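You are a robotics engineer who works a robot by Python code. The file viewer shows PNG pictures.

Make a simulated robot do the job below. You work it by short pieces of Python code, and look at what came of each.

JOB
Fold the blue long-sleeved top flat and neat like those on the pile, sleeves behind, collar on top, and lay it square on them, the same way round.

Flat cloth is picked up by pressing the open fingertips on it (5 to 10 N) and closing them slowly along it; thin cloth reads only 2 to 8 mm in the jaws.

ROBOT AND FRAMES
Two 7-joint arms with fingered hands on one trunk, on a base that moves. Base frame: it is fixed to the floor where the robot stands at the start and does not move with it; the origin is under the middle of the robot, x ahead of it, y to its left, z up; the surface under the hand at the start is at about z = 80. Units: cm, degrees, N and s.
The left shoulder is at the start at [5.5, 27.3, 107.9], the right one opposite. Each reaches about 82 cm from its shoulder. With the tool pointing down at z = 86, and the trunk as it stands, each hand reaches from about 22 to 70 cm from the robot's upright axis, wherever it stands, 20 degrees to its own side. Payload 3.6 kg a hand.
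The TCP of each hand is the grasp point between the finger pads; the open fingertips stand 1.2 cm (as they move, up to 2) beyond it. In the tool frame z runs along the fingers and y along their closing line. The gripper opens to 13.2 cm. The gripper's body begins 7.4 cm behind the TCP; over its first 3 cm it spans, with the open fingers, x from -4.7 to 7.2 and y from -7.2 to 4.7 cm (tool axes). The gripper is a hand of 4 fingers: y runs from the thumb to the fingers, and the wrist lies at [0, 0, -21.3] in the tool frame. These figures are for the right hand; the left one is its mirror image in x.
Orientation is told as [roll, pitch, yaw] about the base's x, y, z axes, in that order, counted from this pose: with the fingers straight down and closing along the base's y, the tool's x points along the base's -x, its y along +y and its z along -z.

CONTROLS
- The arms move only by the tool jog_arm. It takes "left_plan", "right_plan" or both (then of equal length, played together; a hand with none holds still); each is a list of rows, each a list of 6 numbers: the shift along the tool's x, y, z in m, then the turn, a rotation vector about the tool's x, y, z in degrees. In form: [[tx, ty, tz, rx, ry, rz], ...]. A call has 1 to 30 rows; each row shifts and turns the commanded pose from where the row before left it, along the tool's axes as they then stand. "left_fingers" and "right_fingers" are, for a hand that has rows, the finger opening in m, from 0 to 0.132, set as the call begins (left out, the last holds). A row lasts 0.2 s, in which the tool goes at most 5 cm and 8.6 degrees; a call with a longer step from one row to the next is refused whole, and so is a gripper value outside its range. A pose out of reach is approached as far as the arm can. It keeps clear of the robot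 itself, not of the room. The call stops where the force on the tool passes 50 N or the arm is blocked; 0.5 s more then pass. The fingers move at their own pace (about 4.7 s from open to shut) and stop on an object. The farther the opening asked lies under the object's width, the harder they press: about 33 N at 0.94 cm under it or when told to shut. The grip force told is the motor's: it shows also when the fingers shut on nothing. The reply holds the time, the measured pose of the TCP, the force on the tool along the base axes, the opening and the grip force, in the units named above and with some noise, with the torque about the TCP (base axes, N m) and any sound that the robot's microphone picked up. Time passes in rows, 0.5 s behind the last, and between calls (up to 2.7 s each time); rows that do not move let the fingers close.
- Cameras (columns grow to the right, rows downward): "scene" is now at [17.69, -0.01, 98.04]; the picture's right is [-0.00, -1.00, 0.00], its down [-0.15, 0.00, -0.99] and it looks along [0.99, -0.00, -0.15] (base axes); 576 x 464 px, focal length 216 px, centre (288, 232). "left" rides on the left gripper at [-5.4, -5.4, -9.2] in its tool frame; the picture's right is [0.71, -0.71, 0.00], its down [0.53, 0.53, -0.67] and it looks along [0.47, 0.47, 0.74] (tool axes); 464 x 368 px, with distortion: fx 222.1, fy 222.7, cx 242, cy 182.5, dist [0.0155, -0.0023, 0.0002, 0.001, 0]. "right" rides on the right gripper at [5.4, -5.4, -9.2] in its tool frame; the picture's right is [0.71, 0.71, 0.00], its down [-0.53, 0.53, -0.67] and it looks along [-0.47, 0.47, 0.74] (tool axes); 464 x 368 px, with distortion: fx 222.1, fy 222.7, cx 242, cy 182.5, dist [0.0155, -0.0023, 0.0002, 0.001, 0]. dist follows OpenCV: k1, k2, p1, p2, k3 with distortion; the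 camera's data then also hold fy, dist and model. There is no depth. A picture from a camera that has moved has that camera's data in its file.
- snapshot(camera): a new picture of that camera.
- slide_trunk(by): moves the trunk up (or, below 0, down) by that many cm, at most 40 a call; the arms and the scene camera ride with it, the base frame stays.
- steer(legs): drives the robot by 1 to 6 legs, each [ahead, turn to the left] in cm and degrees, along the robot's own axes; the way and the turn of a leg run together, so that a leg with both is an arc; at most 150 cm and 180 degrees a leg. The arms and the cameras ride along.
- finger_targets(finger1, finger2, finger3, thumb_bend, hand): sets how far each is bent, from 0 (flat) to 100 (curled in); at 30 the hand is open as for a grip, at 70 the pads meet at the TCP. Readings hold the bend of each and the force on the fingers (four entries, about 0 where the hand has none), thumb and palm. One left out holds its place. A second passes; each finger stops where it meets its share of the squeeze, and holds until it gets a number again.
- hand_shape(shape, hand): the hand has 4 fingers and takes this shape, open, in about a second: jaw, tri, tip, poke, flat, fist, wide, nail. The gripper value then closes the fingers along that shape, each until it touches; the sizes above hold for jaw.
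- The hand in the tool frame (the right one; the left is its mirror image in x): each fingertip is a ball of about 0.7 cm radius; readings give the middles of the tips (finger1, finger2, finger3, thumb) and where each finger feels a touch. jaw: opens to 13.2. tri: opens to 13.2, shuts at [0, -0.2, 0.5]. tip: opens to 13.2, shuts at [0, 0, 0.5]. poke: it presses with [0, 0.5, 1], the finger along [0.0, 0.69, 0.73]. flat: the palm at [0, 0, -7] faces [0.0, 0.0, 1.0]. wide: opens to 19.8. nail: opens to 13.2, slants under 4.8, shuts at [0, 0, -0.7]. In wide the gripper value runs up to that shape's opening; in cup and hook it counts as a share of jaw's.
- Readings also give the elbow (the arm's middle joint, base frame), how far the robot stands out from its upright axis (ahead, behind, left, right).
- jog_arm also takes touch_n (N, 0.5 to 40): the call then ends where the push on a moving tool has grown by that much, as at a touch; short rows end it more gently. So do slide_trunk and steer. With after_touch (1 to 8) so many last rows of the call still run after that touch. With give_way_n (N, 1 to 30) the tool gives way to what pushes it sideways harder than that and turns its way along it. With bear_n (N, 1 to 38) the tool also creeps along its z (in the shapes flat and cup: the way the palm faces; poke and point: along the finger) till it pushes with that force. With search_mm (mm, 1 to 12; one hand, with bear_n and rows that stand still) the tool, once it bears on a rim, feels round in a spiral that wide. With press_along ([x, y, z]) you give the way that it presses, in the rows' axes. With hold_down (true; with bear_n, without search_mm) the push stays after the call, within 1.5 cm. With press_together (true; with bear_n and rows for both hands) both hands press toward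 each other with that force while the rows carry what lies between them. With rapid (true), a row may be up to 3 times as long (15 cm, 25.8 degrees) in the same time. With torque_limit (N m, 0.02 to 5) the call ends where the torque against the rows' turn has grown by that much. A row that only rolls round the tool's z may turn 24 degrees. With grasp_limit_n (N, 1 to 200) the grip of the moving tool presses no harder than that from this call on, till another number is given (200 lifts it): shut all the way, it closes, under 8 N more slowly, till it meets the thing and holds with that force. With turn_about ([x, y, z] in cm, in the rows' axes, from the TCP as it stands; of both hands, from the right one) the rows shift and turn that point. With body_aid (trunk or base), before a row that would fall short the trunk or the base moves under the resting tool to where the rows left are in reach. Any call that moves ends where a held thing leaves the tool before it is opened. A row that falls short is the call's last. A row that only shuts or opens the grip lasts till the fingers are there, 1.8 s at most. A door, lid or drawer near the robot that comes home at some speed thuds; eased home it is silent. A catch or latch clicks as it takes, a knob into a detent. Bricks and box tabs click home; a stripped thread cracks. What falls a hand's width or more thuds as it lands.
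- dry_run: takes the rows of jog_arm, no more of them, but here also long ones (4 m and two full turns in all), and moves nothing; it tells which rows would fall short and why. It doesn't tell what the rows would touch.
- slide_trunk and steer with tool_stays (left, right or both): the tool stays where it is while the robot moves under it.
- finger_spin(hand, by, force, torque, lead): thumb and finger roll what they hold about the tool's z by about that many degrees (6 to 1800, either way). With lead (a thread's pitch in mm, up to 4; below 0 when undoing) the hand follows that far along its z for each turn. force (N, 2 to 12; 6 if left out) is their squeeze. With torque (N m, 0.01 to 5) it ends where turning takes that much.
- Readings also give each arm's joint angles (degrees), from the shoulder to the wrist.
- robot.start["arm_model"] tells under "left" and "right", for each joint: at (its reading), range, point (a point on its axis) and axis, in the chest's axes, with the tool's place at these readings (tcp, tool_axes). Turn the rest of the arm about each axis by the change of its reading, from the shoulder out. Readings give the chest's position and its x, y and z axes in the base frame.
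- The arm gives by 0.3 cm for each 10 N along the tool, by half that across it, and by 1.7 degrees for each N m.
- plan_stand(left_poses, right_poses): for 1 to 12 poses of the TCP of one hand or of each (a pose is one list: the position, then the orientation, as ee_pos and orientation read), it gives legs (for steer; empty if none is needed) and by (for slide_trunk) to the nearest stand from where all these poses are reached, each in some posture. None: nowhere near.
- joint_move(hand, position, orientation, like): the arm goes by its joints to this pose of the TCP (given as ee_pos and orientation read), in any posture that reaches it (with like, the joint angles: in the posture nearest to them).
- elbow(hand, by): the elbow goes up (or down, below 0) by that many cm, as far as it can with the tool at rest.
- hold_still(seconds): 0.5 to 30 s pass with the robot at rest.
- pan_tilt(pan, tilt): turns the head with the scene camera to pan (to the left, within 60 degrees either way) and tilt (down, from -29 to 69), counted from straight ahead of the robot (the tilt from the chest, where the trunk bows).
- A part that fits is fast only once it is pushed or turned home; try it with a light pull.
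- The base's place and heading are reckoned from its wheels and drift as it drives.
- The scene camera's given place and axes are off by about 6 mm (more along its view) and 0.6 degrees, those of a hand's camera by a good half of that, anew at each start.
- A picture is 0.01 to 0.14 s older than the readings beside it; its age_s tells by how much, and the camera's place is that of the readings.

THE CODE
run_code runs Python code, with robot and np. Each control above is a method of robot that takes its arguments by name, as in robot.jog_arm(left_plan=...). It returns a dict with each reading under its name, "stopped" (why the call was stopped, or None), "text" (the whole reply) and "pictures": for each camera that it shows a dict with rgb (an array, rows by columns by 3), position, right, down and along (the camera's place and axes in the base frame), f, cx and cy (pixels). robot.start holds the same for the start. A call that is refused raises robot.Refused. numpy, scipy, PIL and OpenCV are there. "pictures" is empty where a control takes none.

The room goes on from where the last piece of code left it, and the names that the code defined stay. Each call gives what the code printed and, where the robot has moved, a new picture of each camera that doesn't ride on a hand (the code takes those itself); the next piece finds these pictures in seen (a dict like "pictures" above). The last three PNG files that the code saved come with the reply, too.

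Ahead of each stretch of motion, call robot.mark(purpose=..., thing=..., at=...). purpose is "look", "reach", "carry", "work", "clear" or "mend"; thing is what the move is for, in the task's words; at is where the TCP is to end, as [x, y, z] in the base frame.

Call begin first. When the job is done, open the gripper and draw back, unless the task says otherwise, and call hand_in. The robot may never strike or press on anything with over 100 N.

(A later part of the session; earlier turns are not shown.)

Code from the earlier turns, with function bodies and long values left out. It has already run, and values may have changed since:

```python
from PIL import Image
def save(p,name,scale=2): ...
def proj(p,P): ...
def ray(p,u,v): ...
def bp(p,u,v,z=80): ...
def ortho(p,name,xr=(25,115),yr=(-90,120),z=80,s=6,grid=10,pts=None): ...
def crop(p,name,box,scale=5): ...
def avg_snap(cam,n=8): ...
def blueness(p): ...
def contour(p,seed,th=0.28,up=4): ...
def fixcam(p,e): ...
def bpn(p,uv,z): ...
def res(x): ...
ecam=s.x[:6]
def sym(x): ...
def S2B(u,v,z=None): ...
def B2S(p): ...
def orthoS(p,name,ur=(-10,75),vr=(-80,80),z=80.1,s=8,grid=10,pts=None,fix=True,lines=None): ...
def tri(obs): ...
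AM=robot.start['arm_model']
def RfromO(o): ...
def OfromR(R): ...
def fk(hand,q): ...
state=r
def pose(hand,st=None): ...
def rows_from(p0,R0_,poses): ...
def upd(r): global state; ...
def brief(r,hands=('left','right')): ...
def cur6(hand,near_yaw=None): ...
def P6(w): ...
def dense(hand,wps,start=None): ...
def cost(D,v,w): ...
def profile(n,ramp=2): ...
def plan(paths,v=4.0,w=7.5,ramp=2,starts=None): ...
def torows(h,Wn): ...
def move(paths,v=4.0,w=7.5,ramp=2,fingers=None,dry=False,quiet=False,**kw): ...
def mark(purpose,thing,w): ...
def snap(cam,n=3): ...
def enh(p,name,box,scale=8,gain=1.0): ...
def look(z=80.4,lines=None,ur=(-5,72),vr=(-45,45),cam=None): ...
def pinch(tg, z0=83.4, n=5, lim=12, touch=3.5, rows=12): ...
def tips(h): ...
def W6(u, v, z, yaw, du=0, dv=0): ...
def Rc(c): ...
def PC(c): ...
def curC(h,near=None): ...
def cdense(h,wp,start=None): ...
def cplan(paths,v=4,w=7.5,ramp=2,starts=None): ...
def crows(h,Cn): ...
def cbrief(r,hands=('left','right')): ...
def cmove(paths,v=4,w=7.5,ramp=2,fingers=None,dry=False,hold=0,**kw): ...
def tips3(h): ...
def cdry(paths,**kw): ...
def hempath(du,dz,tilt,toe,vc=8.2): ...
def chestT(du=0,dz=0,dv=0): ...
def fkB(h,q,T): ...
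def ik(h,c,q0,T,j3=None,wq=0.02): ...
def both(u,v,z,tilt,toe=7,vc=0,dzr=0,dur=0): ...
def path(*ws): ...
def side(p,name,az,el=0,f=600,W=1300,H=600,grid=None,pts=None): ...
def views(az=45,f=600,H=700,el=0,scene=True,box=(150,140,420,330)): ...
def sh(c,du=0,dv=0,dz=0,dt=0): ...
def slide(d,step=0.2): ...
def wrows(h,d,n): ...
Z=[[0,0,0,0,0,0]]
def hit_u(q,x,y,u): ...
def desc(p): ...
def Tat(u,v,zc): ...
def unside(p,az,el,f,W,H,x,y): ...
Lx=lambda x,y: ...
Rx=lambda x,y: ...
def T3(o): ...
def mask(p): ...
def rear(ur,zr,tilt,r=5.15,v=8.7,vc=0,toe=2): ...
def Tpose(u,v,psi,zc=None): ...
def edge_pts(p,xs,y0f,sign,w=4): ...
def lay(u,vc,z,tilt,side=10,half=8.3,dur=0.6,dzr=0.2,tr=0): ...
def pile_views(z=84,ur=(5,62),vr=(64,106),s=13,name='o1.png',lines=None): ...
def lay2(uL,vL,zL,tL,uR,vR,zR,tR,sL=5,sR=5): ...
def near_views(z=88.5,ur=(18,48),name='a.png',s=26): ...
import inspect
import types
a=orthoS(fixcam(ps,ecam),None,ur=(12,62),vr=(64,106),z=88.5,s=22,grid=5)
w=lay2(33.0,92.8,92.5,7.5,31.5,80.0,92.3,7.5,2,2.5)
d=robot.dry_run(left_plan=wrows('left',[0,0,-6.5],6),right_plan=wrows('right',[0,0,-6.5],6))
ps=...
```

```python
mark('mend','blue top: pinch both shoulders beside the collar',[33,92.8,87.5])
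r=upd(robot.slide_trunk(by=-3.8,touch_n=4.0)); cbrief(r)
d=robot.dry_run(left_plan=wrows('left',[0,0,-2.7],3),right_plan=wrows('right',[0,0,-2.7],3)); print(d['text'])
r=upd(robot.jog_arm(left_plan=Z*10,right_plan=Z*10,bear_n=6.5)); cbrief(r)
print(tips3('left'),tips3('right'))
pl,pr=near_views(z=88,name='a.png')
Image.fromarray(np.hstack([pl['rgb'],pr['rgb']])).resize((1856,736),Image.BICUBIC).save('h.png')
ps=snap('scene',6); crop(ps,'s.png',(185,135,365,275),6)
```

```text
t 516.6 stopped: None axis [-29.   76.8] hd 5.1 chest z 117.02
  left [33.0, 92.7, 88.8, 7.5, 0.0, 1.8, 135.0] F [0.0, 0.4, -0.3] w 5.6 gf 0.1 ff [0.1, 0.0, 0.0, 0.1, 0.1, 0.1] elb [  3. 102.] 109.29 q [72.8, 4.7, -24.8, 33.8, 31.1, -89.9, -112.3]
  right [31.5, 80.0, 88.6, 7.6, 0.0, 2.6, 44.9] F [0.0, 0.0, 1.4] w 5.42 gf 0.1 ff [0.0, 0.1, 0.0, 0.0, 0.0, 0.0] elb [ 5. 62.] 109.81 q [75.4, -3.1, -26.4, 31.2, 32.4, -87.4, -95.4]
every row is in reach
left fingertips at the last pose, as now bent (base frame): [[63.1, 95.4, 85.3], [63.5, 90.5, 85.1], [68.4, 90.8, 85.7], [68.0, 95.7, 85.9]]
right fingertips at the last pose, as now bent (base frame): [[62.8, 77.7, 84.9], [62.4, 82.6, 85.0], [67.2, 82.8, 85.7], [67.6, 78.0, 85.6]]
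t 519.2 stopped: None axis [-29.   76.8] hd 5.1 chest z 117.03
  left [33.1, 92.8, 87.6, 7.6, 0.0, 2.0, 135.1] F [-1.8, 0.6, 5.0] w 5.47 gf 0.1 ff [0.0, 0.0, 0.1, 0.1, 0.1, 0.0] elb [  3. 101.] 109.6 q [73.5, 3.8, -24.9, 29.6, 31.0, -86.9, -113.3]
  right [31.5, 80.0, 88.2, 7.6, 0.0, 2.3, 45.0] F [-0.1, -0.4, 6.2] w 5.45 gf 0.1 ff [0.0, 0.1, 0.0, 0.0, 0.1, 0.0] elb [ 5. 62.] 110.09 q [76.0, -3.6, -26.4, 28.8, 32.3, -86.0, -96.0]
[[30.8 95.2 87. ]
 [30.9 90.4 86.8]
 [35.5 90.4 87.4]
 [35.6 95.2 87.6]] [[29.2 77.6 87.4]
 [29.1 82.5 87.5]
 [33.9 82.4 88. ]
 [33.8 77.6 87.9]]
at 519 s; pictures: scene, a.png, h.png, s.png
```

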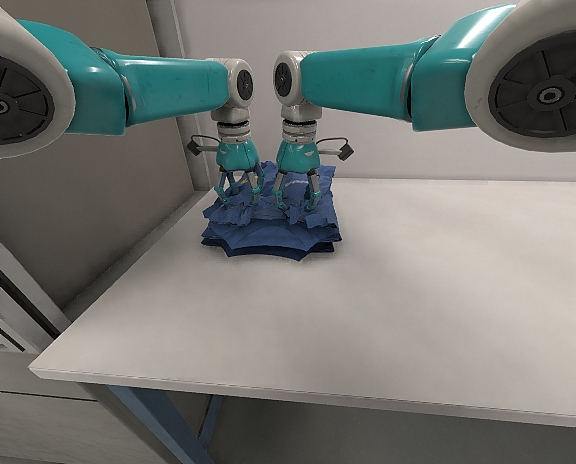

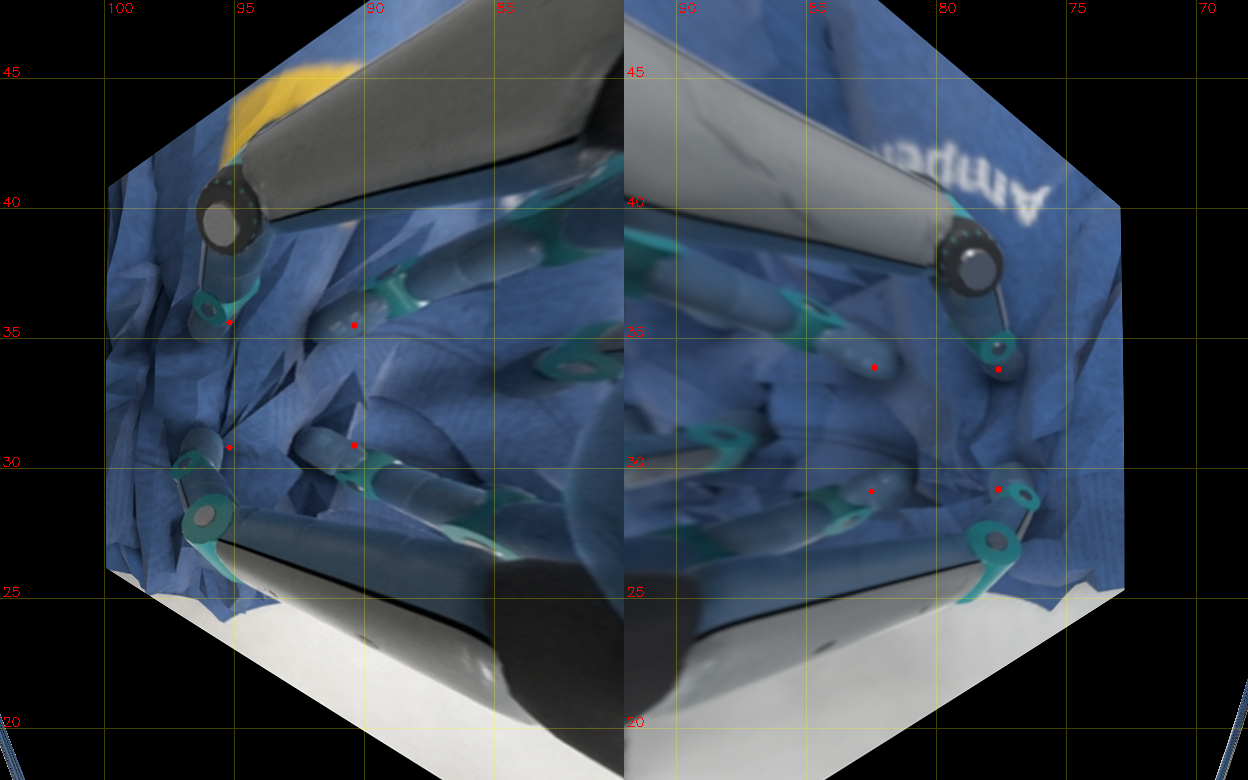

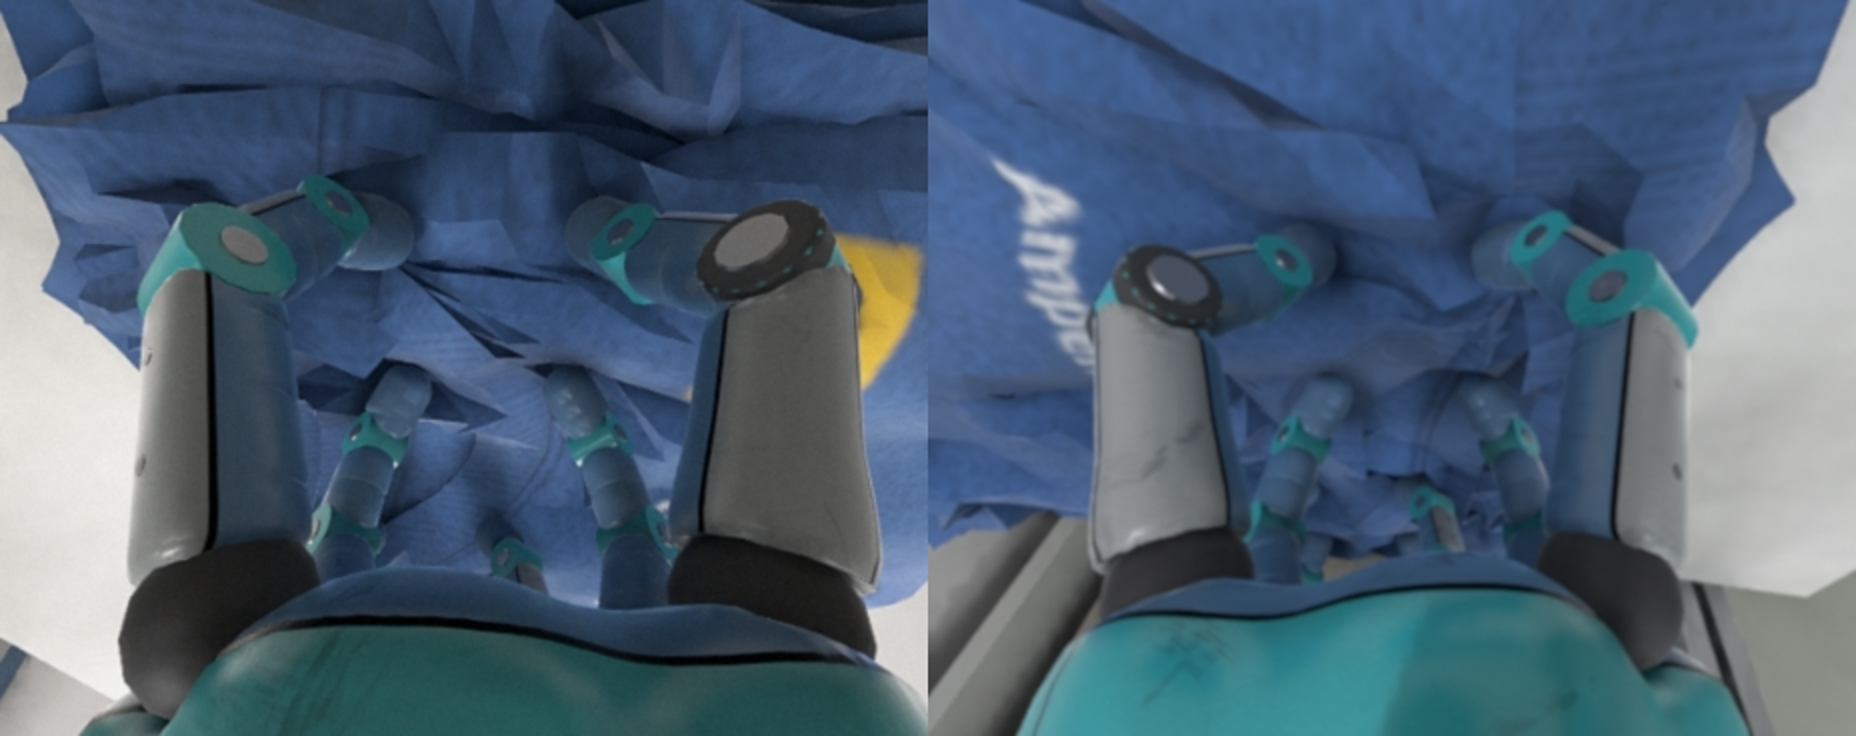

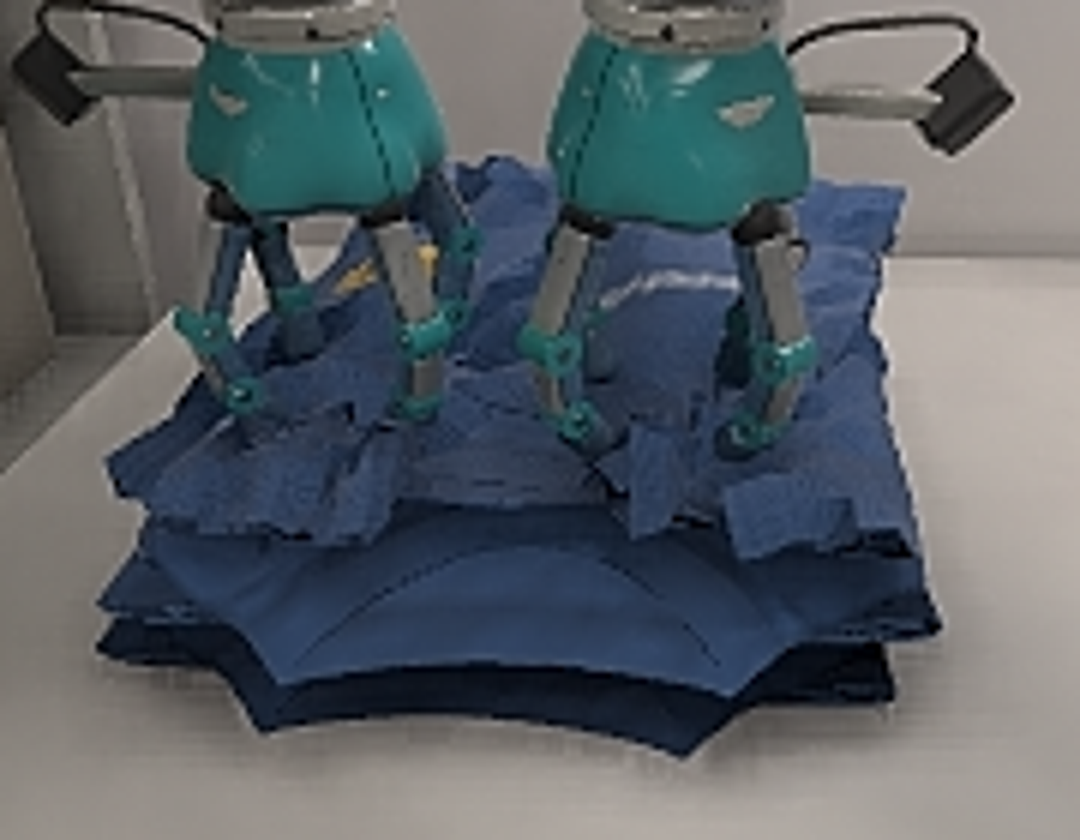

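```python
r=upd(robot.jog_arm(left_plan=Z*12,right_plan=Z*12,left_fingers=0.0,right_fingers=0.0,bear_n=6.5,grasp_limit_n=12)); cbrief(r)
print(tips3('left'),tips3('right'),r['left_bend'],r['right_bend'])
pl=snap('left'); pr=snap('right')
Image.fromarray(np.hstack([pl['rgb'],pr['rgb']])).resize((1856,736),Image.BICUBIC).save('h.png')
ps=snap('scene',6); crop(ps,'s.png',(185,135,365,275),6)
```

```text
t 524.2 stopped: None axis [-29.   76.8] hd 5.1 chest z 117.03
  left [33.2, 92.7, 87.6, 7.9, 0.0, 1.8, 134.9] F [-0.3, -0.3, 7.1] w 1.65 gf 11.5 ff [0.0, 0.0, 0.1, 0.1, 0.0, 0.0] elb [  3. 101.] 109.6 q [73.5, 3.7, -24.8, 29.6, 31.0, -86.5, -113.4]
  right [31.5, 80.1, 87.7, 7.7, 0.0, 2.6, 44.9] F [-1.2, 0.1, 6.3] w 0.0 gf 11.8 ff [0.1, 0.1, 0.0, 0.0, 0.0, 0.1] elb [ 5. 62.] 110.11 q [76.0, -4.0, -26.4, 27.7, 32.4, -84.9, -96.3]
[[32.  93.9 87.3]
 [32.6 92.  87. ]
 [34.3 91.8 87.1]
 [34.  93.4 87.4]] [[30.7 79.3 87. ]
 [31.1 80.7 87.1]
 [31.7 80.2 87. ]
 [32.  79.6 87.2]] [65.0, 68.0, 66.0, 66.0] [66.0, 69.0, 70.0, 70.0]
at 524 s; pictures: scene, h.png, s.png
```

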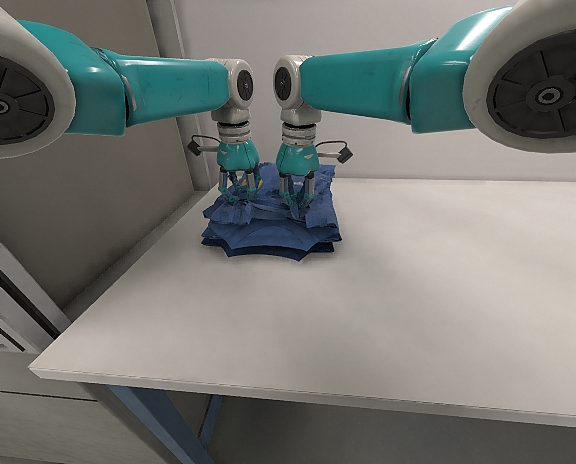

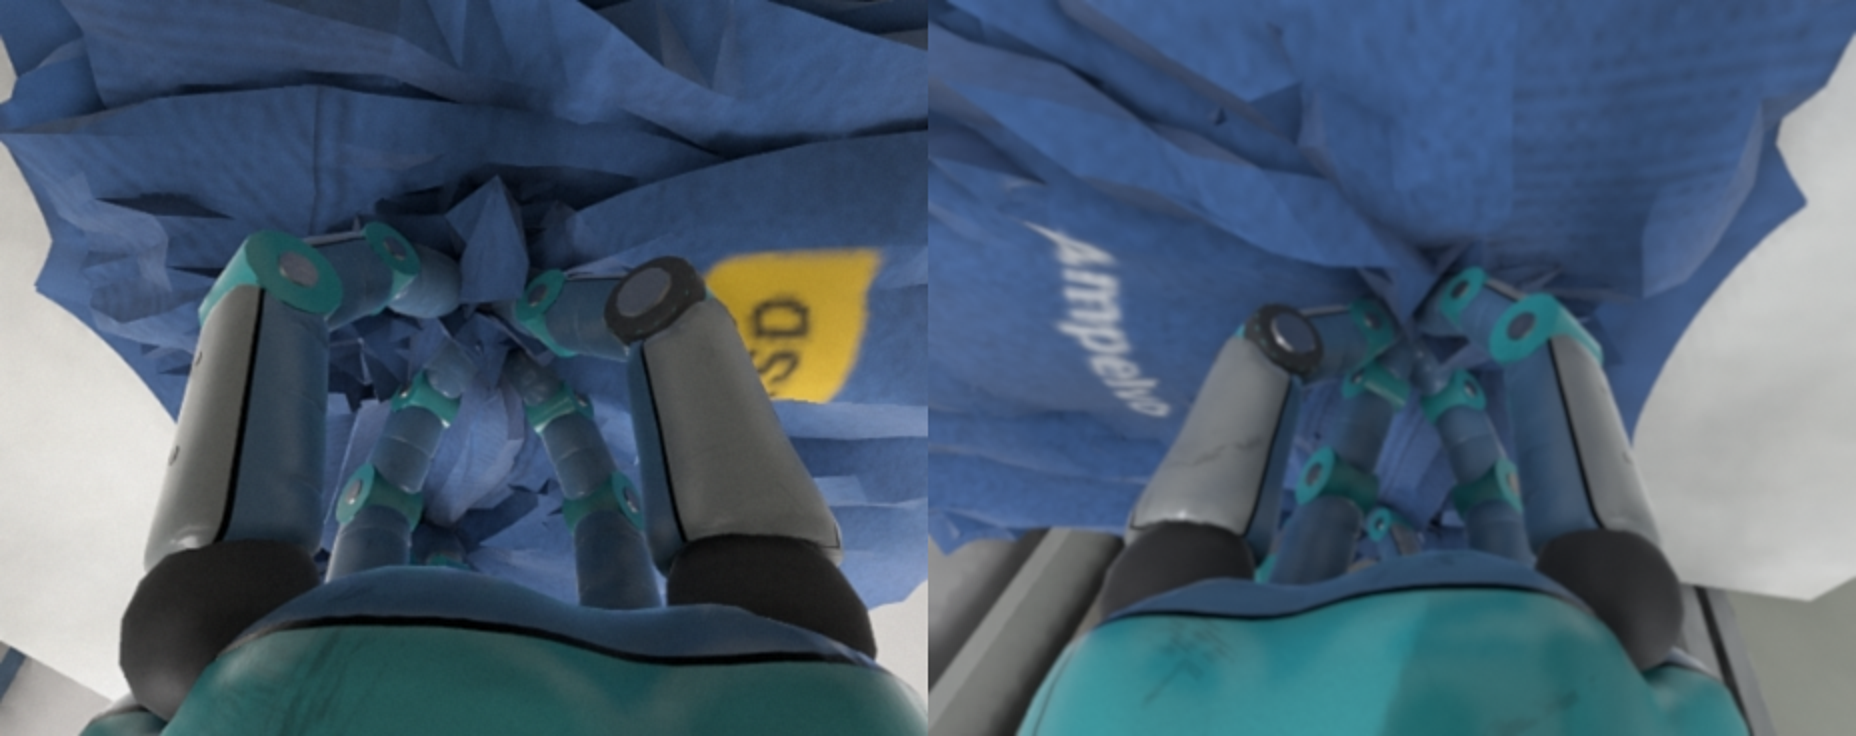

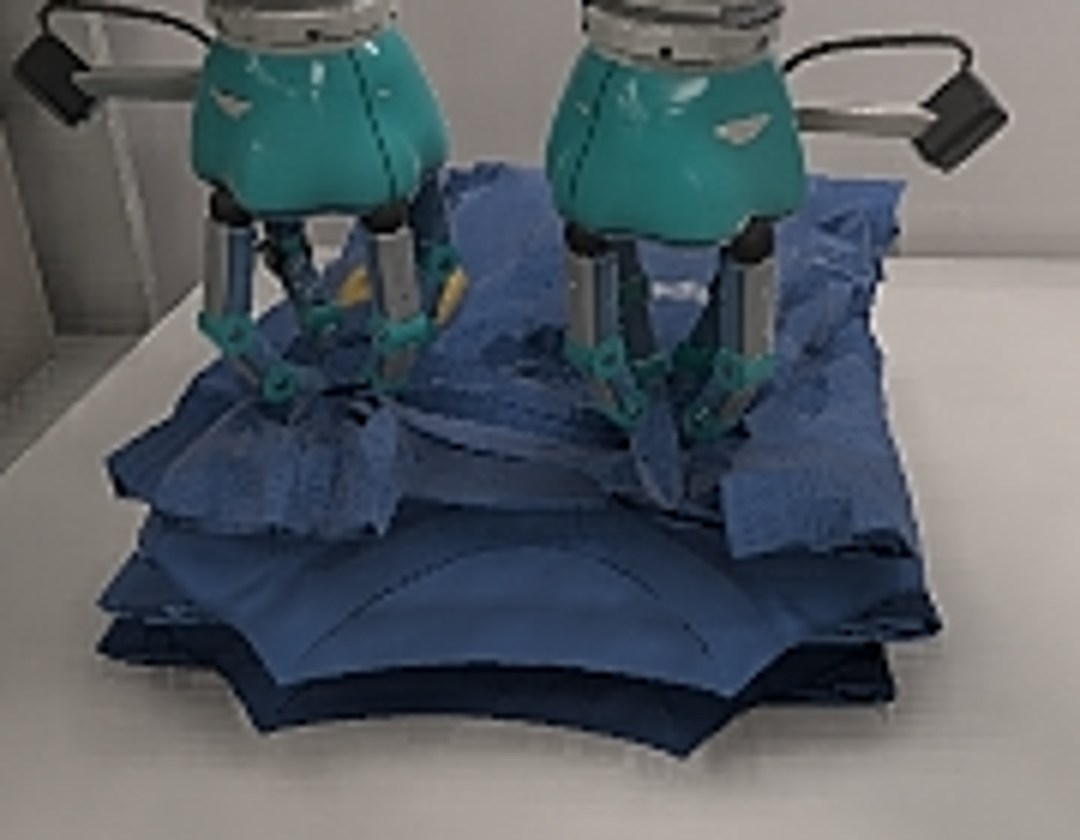

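```python
w=lay2(33.0,92.9,91.6,7.5,31.3,80.0,91.5,7.5,2,2.5)
mark('mend','blue top: lift the collar half',w['left'])
r=cmove(path(w),v=0.8,ramp=1)
print(tips3('left'),tips3('right'),r['left_bend'],r['right_bend'])
pl=snap('left'); pr=snap('right')
Image.fromarray(np.hstack([pl['rgb'],pr['rgb']])).resize((1856,736),Image.BICUBIC).save('h.png')
ps=snap('scene',6); crop(ps,'s.png',(185,135,365,275),6)
```

```text
t 526.2 stopped: None axis [-29.   76.8] hd 5.1 chest z 117.02
  left [33.0, 93.0, 91.2, 7.1, 0.0, 2.2, 135.3] F [0.2, -0.8, -1.1] w 1.32 gf 12.0 ff [0.0, 0.0, 0.0, 0.0, 0.1, 0.1] elb [  3. 102.] 110.3 q [74.4, 5.7, -24.1, 35.3, 31.6, -93.3, -111.9]
  right [31.5, 79.9, 91.1, 7.6, 0.0, 2.6, 44.9] F [-0.2, 0.9, 0.2] w 0.0 gf 12.3 ff [0.0, 0.0, 0.0, 0.0, 0.1, 0.0] elb [ 6. 61.] 110.31 q [76.1, -1.9, -25.7, 34.8, 32.8, -91.2, -94.5]
[[32.  94.1 91. ]
 [32.6 92.5 90.5]
 [33.9 92.2 90.7]
 [33.7 93.7 90.9]] [[30.7 79.1 90.3]
 [31.1 80.5 90.5]
 [31.7 80.  90.4]
 [32.  79.5 90.6]] [67.0, 68.0, 67.0, 67.0] [67.0, 69.0, 69.0, 70.0]
at 528 s; pictures: scene, h.png, s.png
```

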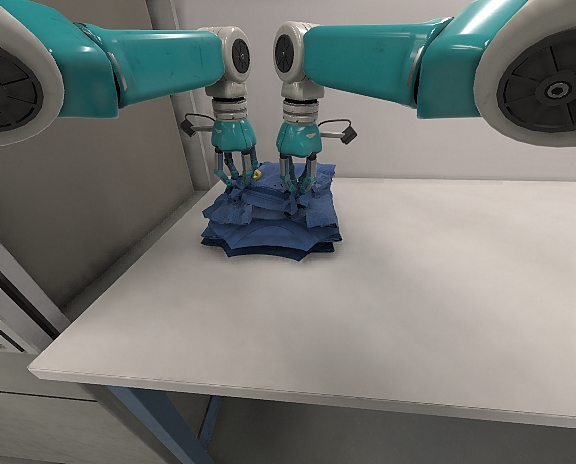

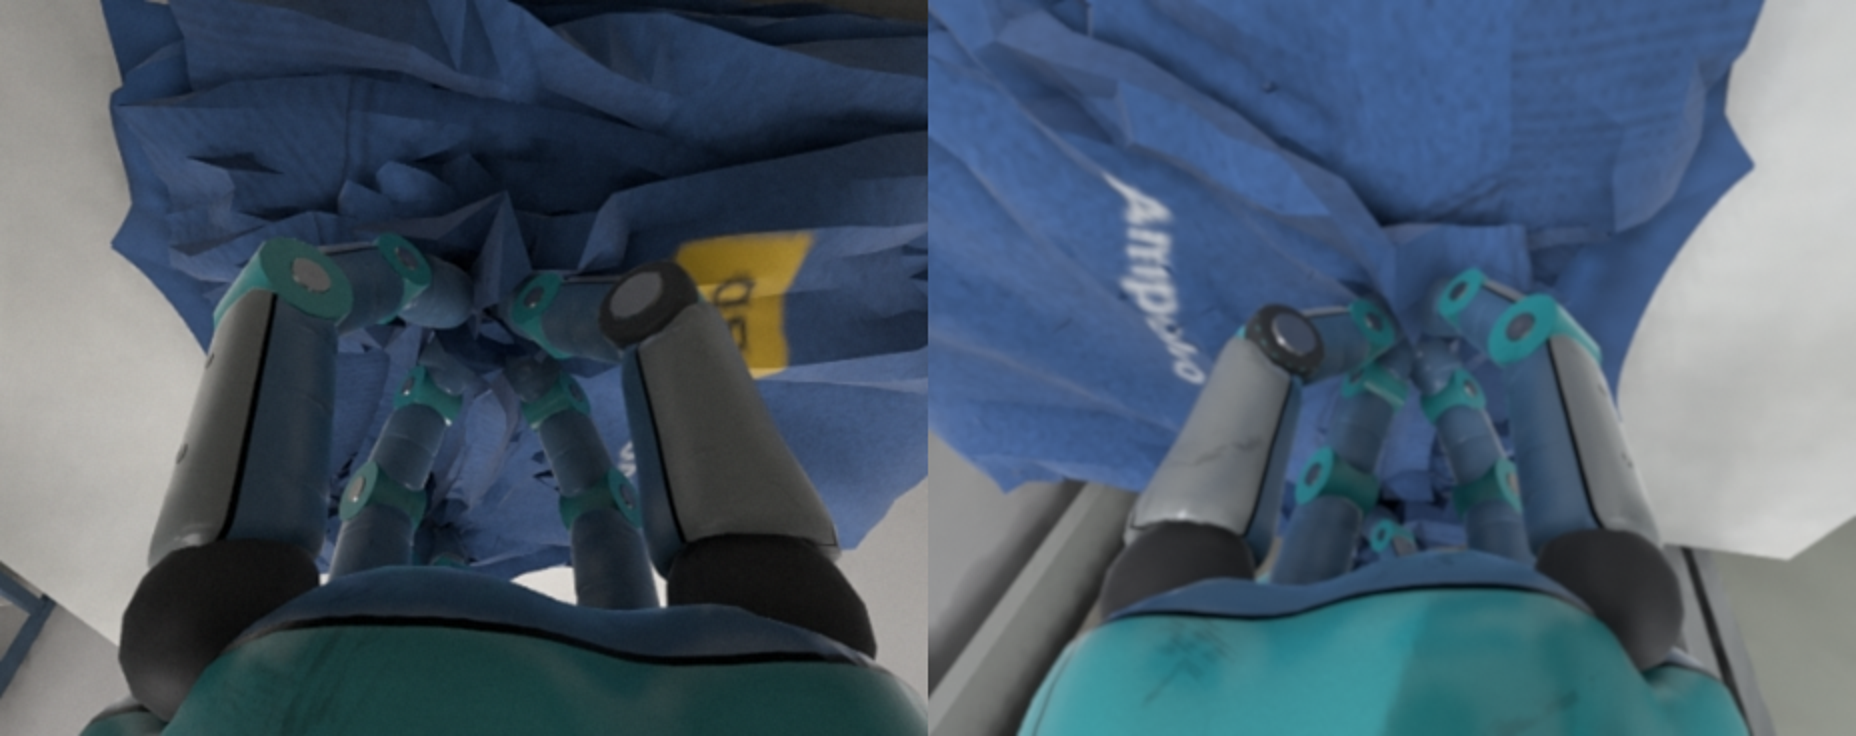

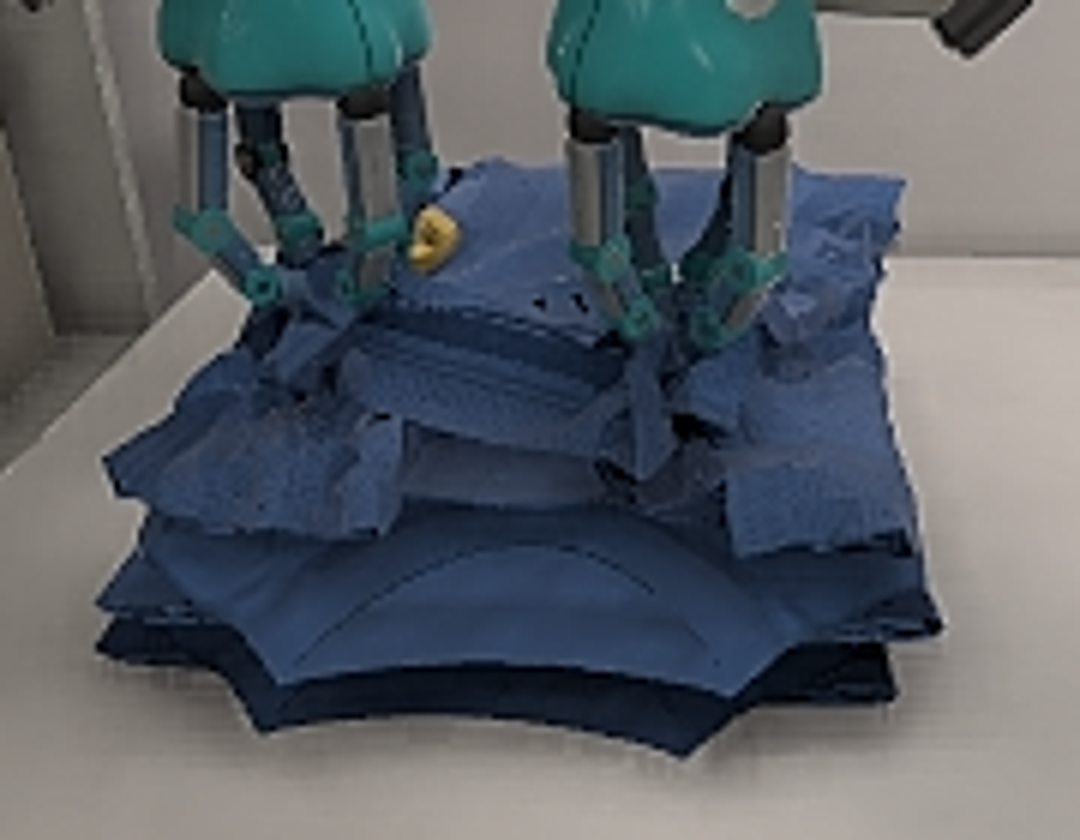

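```python
w1=lay2(30.3,93.1,93.3,0,29.4,79.8,93.3,2,2,2.5)
w2=lay2(26.0,93.3,93.6,-10,26.3,79.7,93.6,-6,2,2.5)
w3=lay2(27.0,93.3,88.6,-7,27.4,79.7,88.6,-3,2,2.5)
d=cmove(path(w1,w2,w3),v=1.5,dry=True)
for h in ('left','right'):
    q=np.array(state[h+'_joint angles'])
    for w in (w1,w2,w3):
        o=ik(h,w[h],q,chestT(),q[2]); print(h,[np.round(x,1) for x in o])
print([j['range'] for j in robot.start['arm_model']['left']['joints']] if 'joints' in robot.start['arm_model']['left'] else robot.start['arm_model']['left'].keys())
```

```text
11 rows: every row is in reach
left fingertips at the last pose, as now bent (base frame): [[58.6, 94.1, 88.7], [59.0, 92.5, 88.1], [60.5, 92.4, 88.0], [60.3, 94.0, 88.1]]
right fingertips at the last pose, as now bent (base frame): [[60.1, 78.7, 88.1], [60.4, 80.1, 88.1], [61.0, 79.8, 87.8], [61.4, 79.2, 88.0]]
left [array([  75.5,    6.8,  -24.1,   37.4,   35.7, -102.5, -111.4]), np.float64(0.0), array([  3.4, 102.4, 111. ])]
left [array([  73.3,    7.6,  -24.1,   42.1,   40.2, -113.6, -109. ]), np.float64(0.0), array([  3.1, 103.1, 110. ])]
left [array([  70.1,    5.6,  -24.1,   38.7,   35.8, -105.3, -111.3]), np.float64(0.0), array([  2.5, 102.6, 108. ])]
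right [array([ 77.6,  -0.9, -25.7,  36.4,  37.7, -98.1, -93.4]), np.float64(0.0), array([  6. ,  61.2, 111.2])]
right [array([  77.2,   -0.6,  -25.7,   37.9,   43.2, -104.8,  -91.5]), np.float64(0.0), array([  6.1,  60.9, 111. ])]
right [array([ 74.3,  -2.8, -25.7,  33. ,  38.2, -96.5, -94.6]), np.float64(0.0), array([  5.3,  61.5, 109.3])]
dict_keys(['at', 'range', 'point', 'axis', 'slides', 'tcp', 'tool_axes'])
at 529 s; pictures: scene
```

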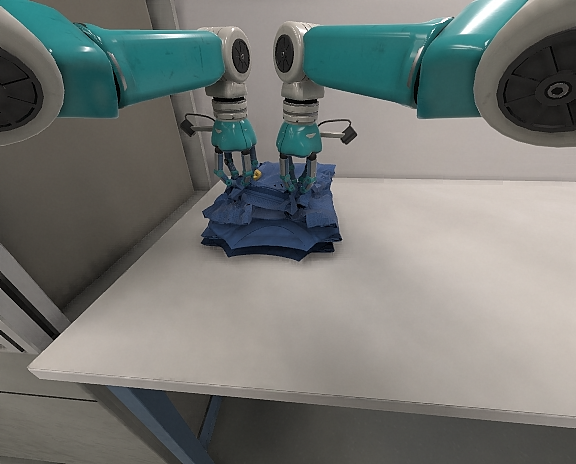

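```python
print(AM['left']['range'])
mark('mend','blue top: draw the collar half over cuff and hem',w2['left'])
r=cmove(path(w1,w2),v=0.8,w=2.5,ramp=2)
pl=snap('left'); pr=snap('right')
Image.fromarray(np.hstack([pl['rgb'],pr['rgb']])).resize((1856,736),Image.BICUBIC).save('h.png')
ps=snap('scene',6); crop(ps,'s.png',(185,135,365,275),6)
pile_views(z=88,name='o1.png');
```

```text
[[-66.0, 170.0], [-23.0, 147.0], [-147.0, 147.0], [2.0, 144.0], [-164.0, 164.0], [-115.0, 115.0], [-172.0, 172.0]]
t 531.5 stopped: None axis [-29.   76.8] hd 5.1 chest z 117.02
  left [26.0, 93.3, 93.5, -10.2, 0.0, 2.2, 135.0] F [0.3, -1.0, -0.7] w 1.25 gf 11.8 ff [0.0, 0.0, 0.0, 0.0, 0.0, 0.0] elb [  3. 103.] 109.8 q [73.0, 6.7, -21.6, 42.4, 37.3, -114.7, -109.8]
  right [26.3, 79.7, 93.6, -6.2, 0.0, 2.3, 45.3] F [-0.9, 1.9, 0.1] w 0.0 gf 12.2 ff [0.0, 0.0, 0.0, 0.0, 0.0, 0.0] elb [ 6. 61.] 110.78 q [76.8, -1.9, -21.6, 37.9, 38.8, -106.2, -92.9]
at 532 s; pictures: scene, h.png, s.png, o1.png
```

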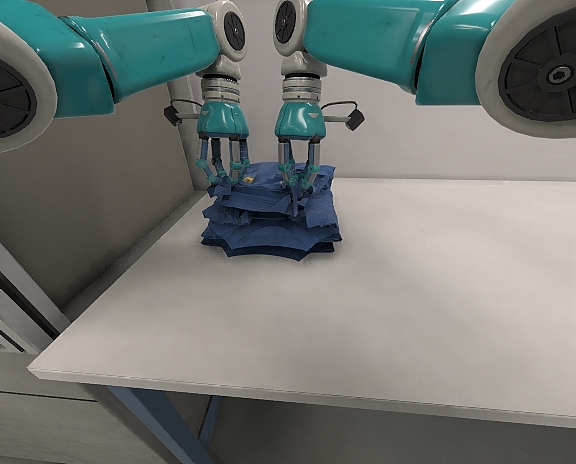

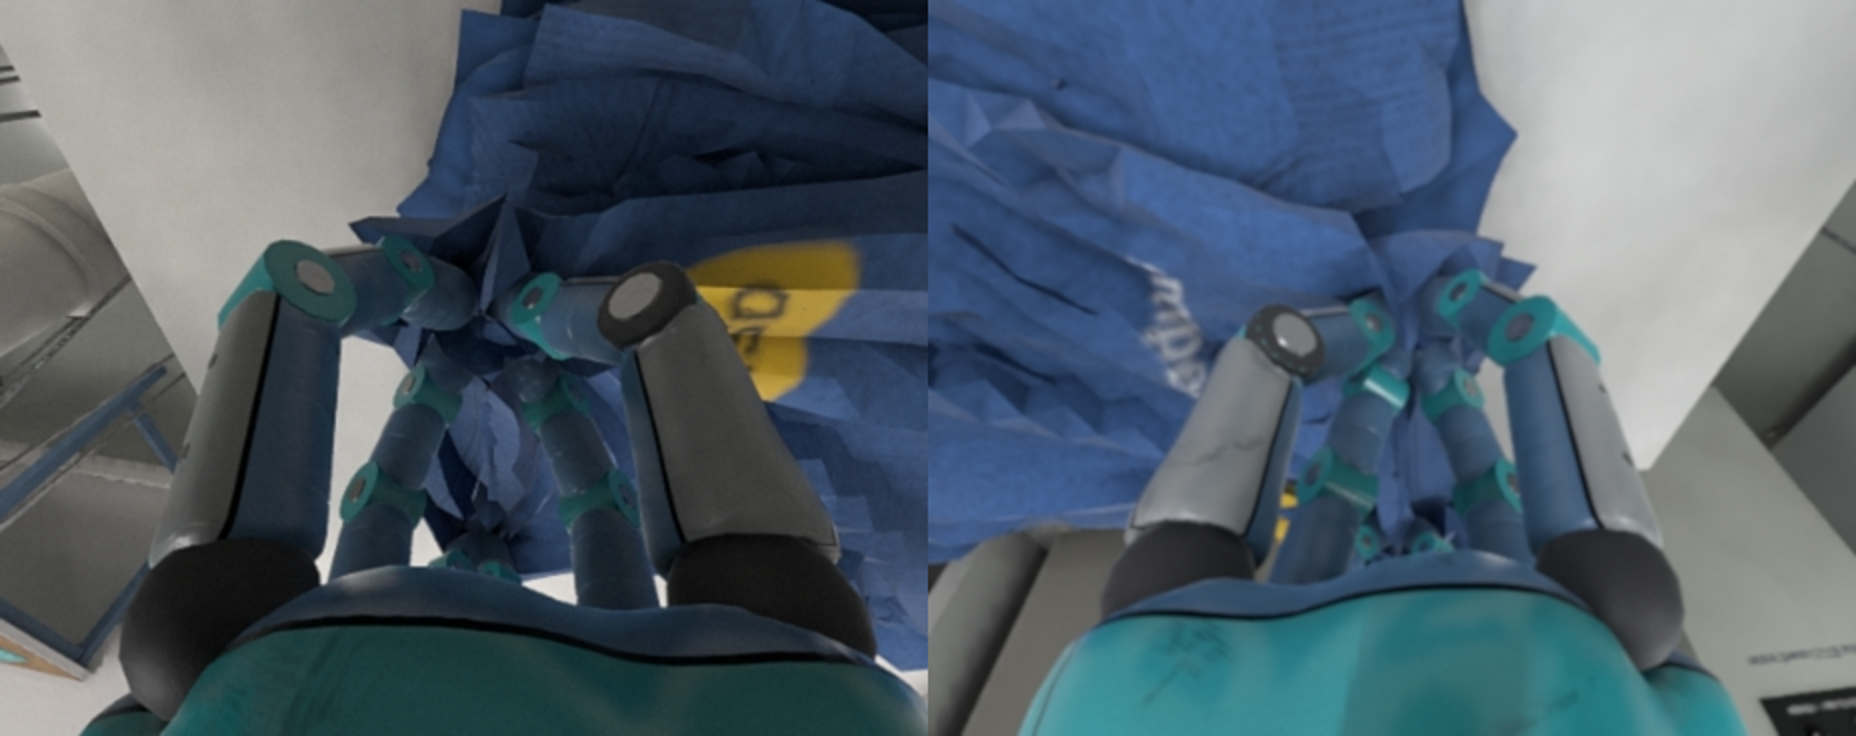

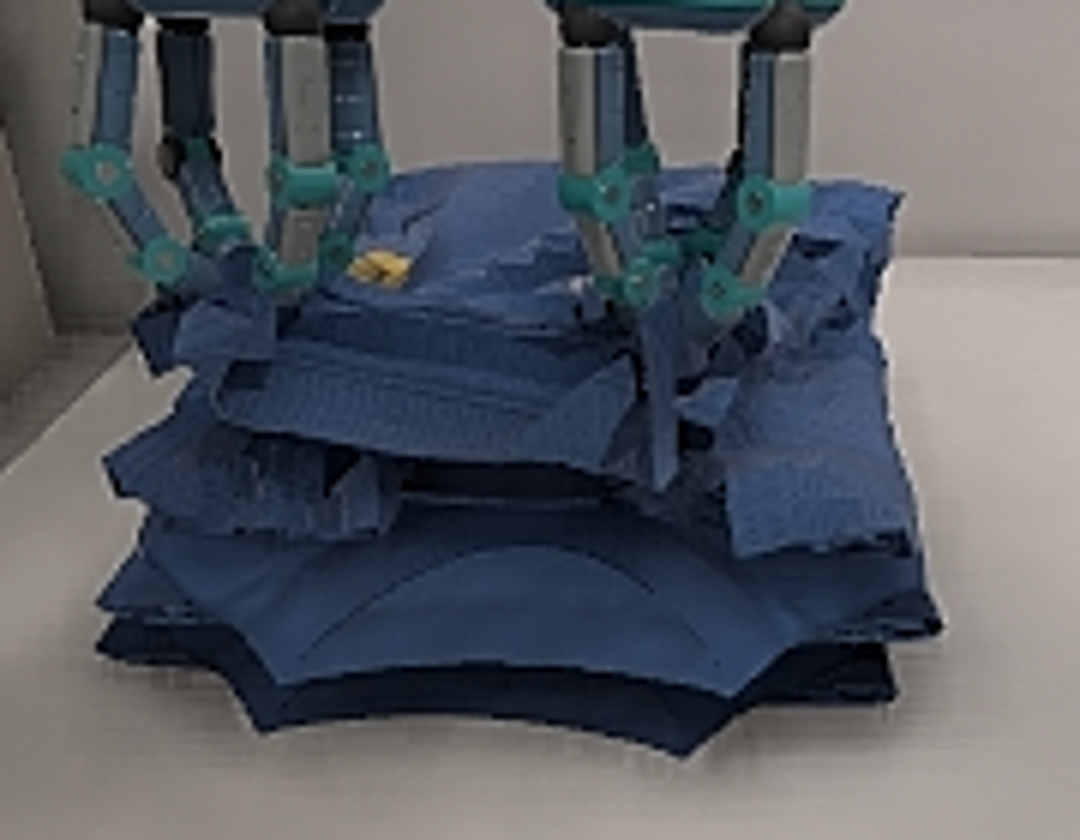

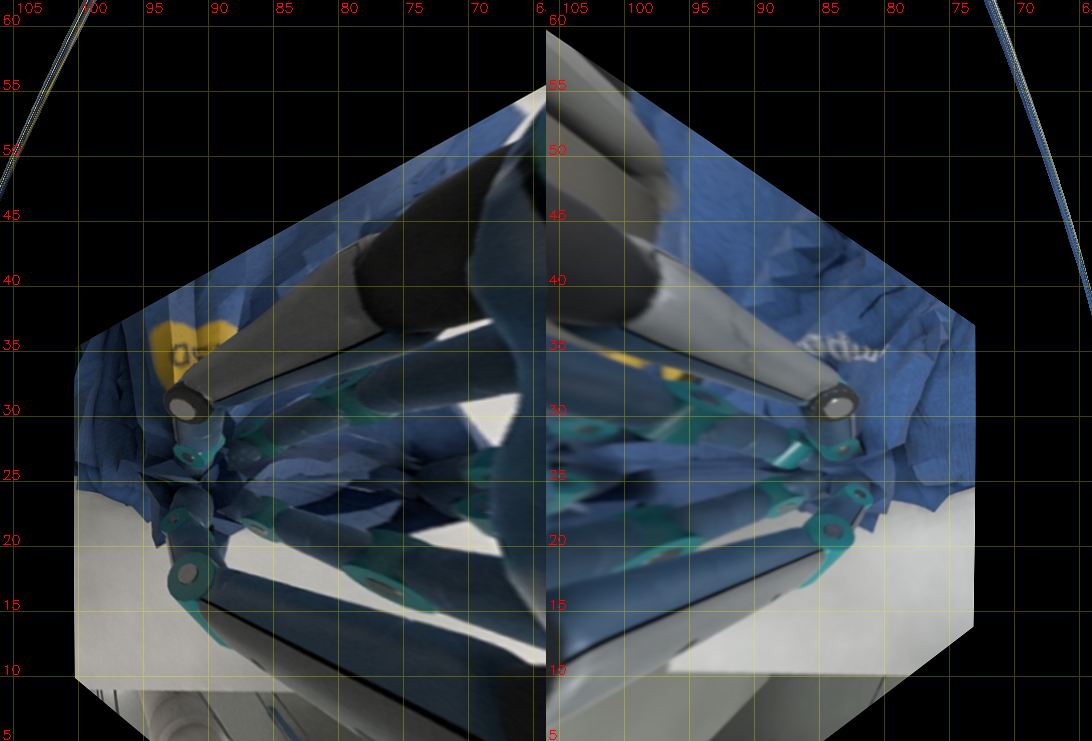

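```python
ps=snap('scene',12); crop(ps,'s.png',(195,150,350,265),9)
pr=snap('right',6); Image.fromarray(pr['rgb']).resize((1392,1104),Image.BICUBIC).save('h.png')
pl=snap('left',6); Image.fromarray(np.clip(pl['rgb']*1.4,0,255).astype(np.uint8)).resize((1392,1104),Image.BICUBIC).save('a.png')
```

```text
at 532 s; pictures: s.png, h.png, a.png
```

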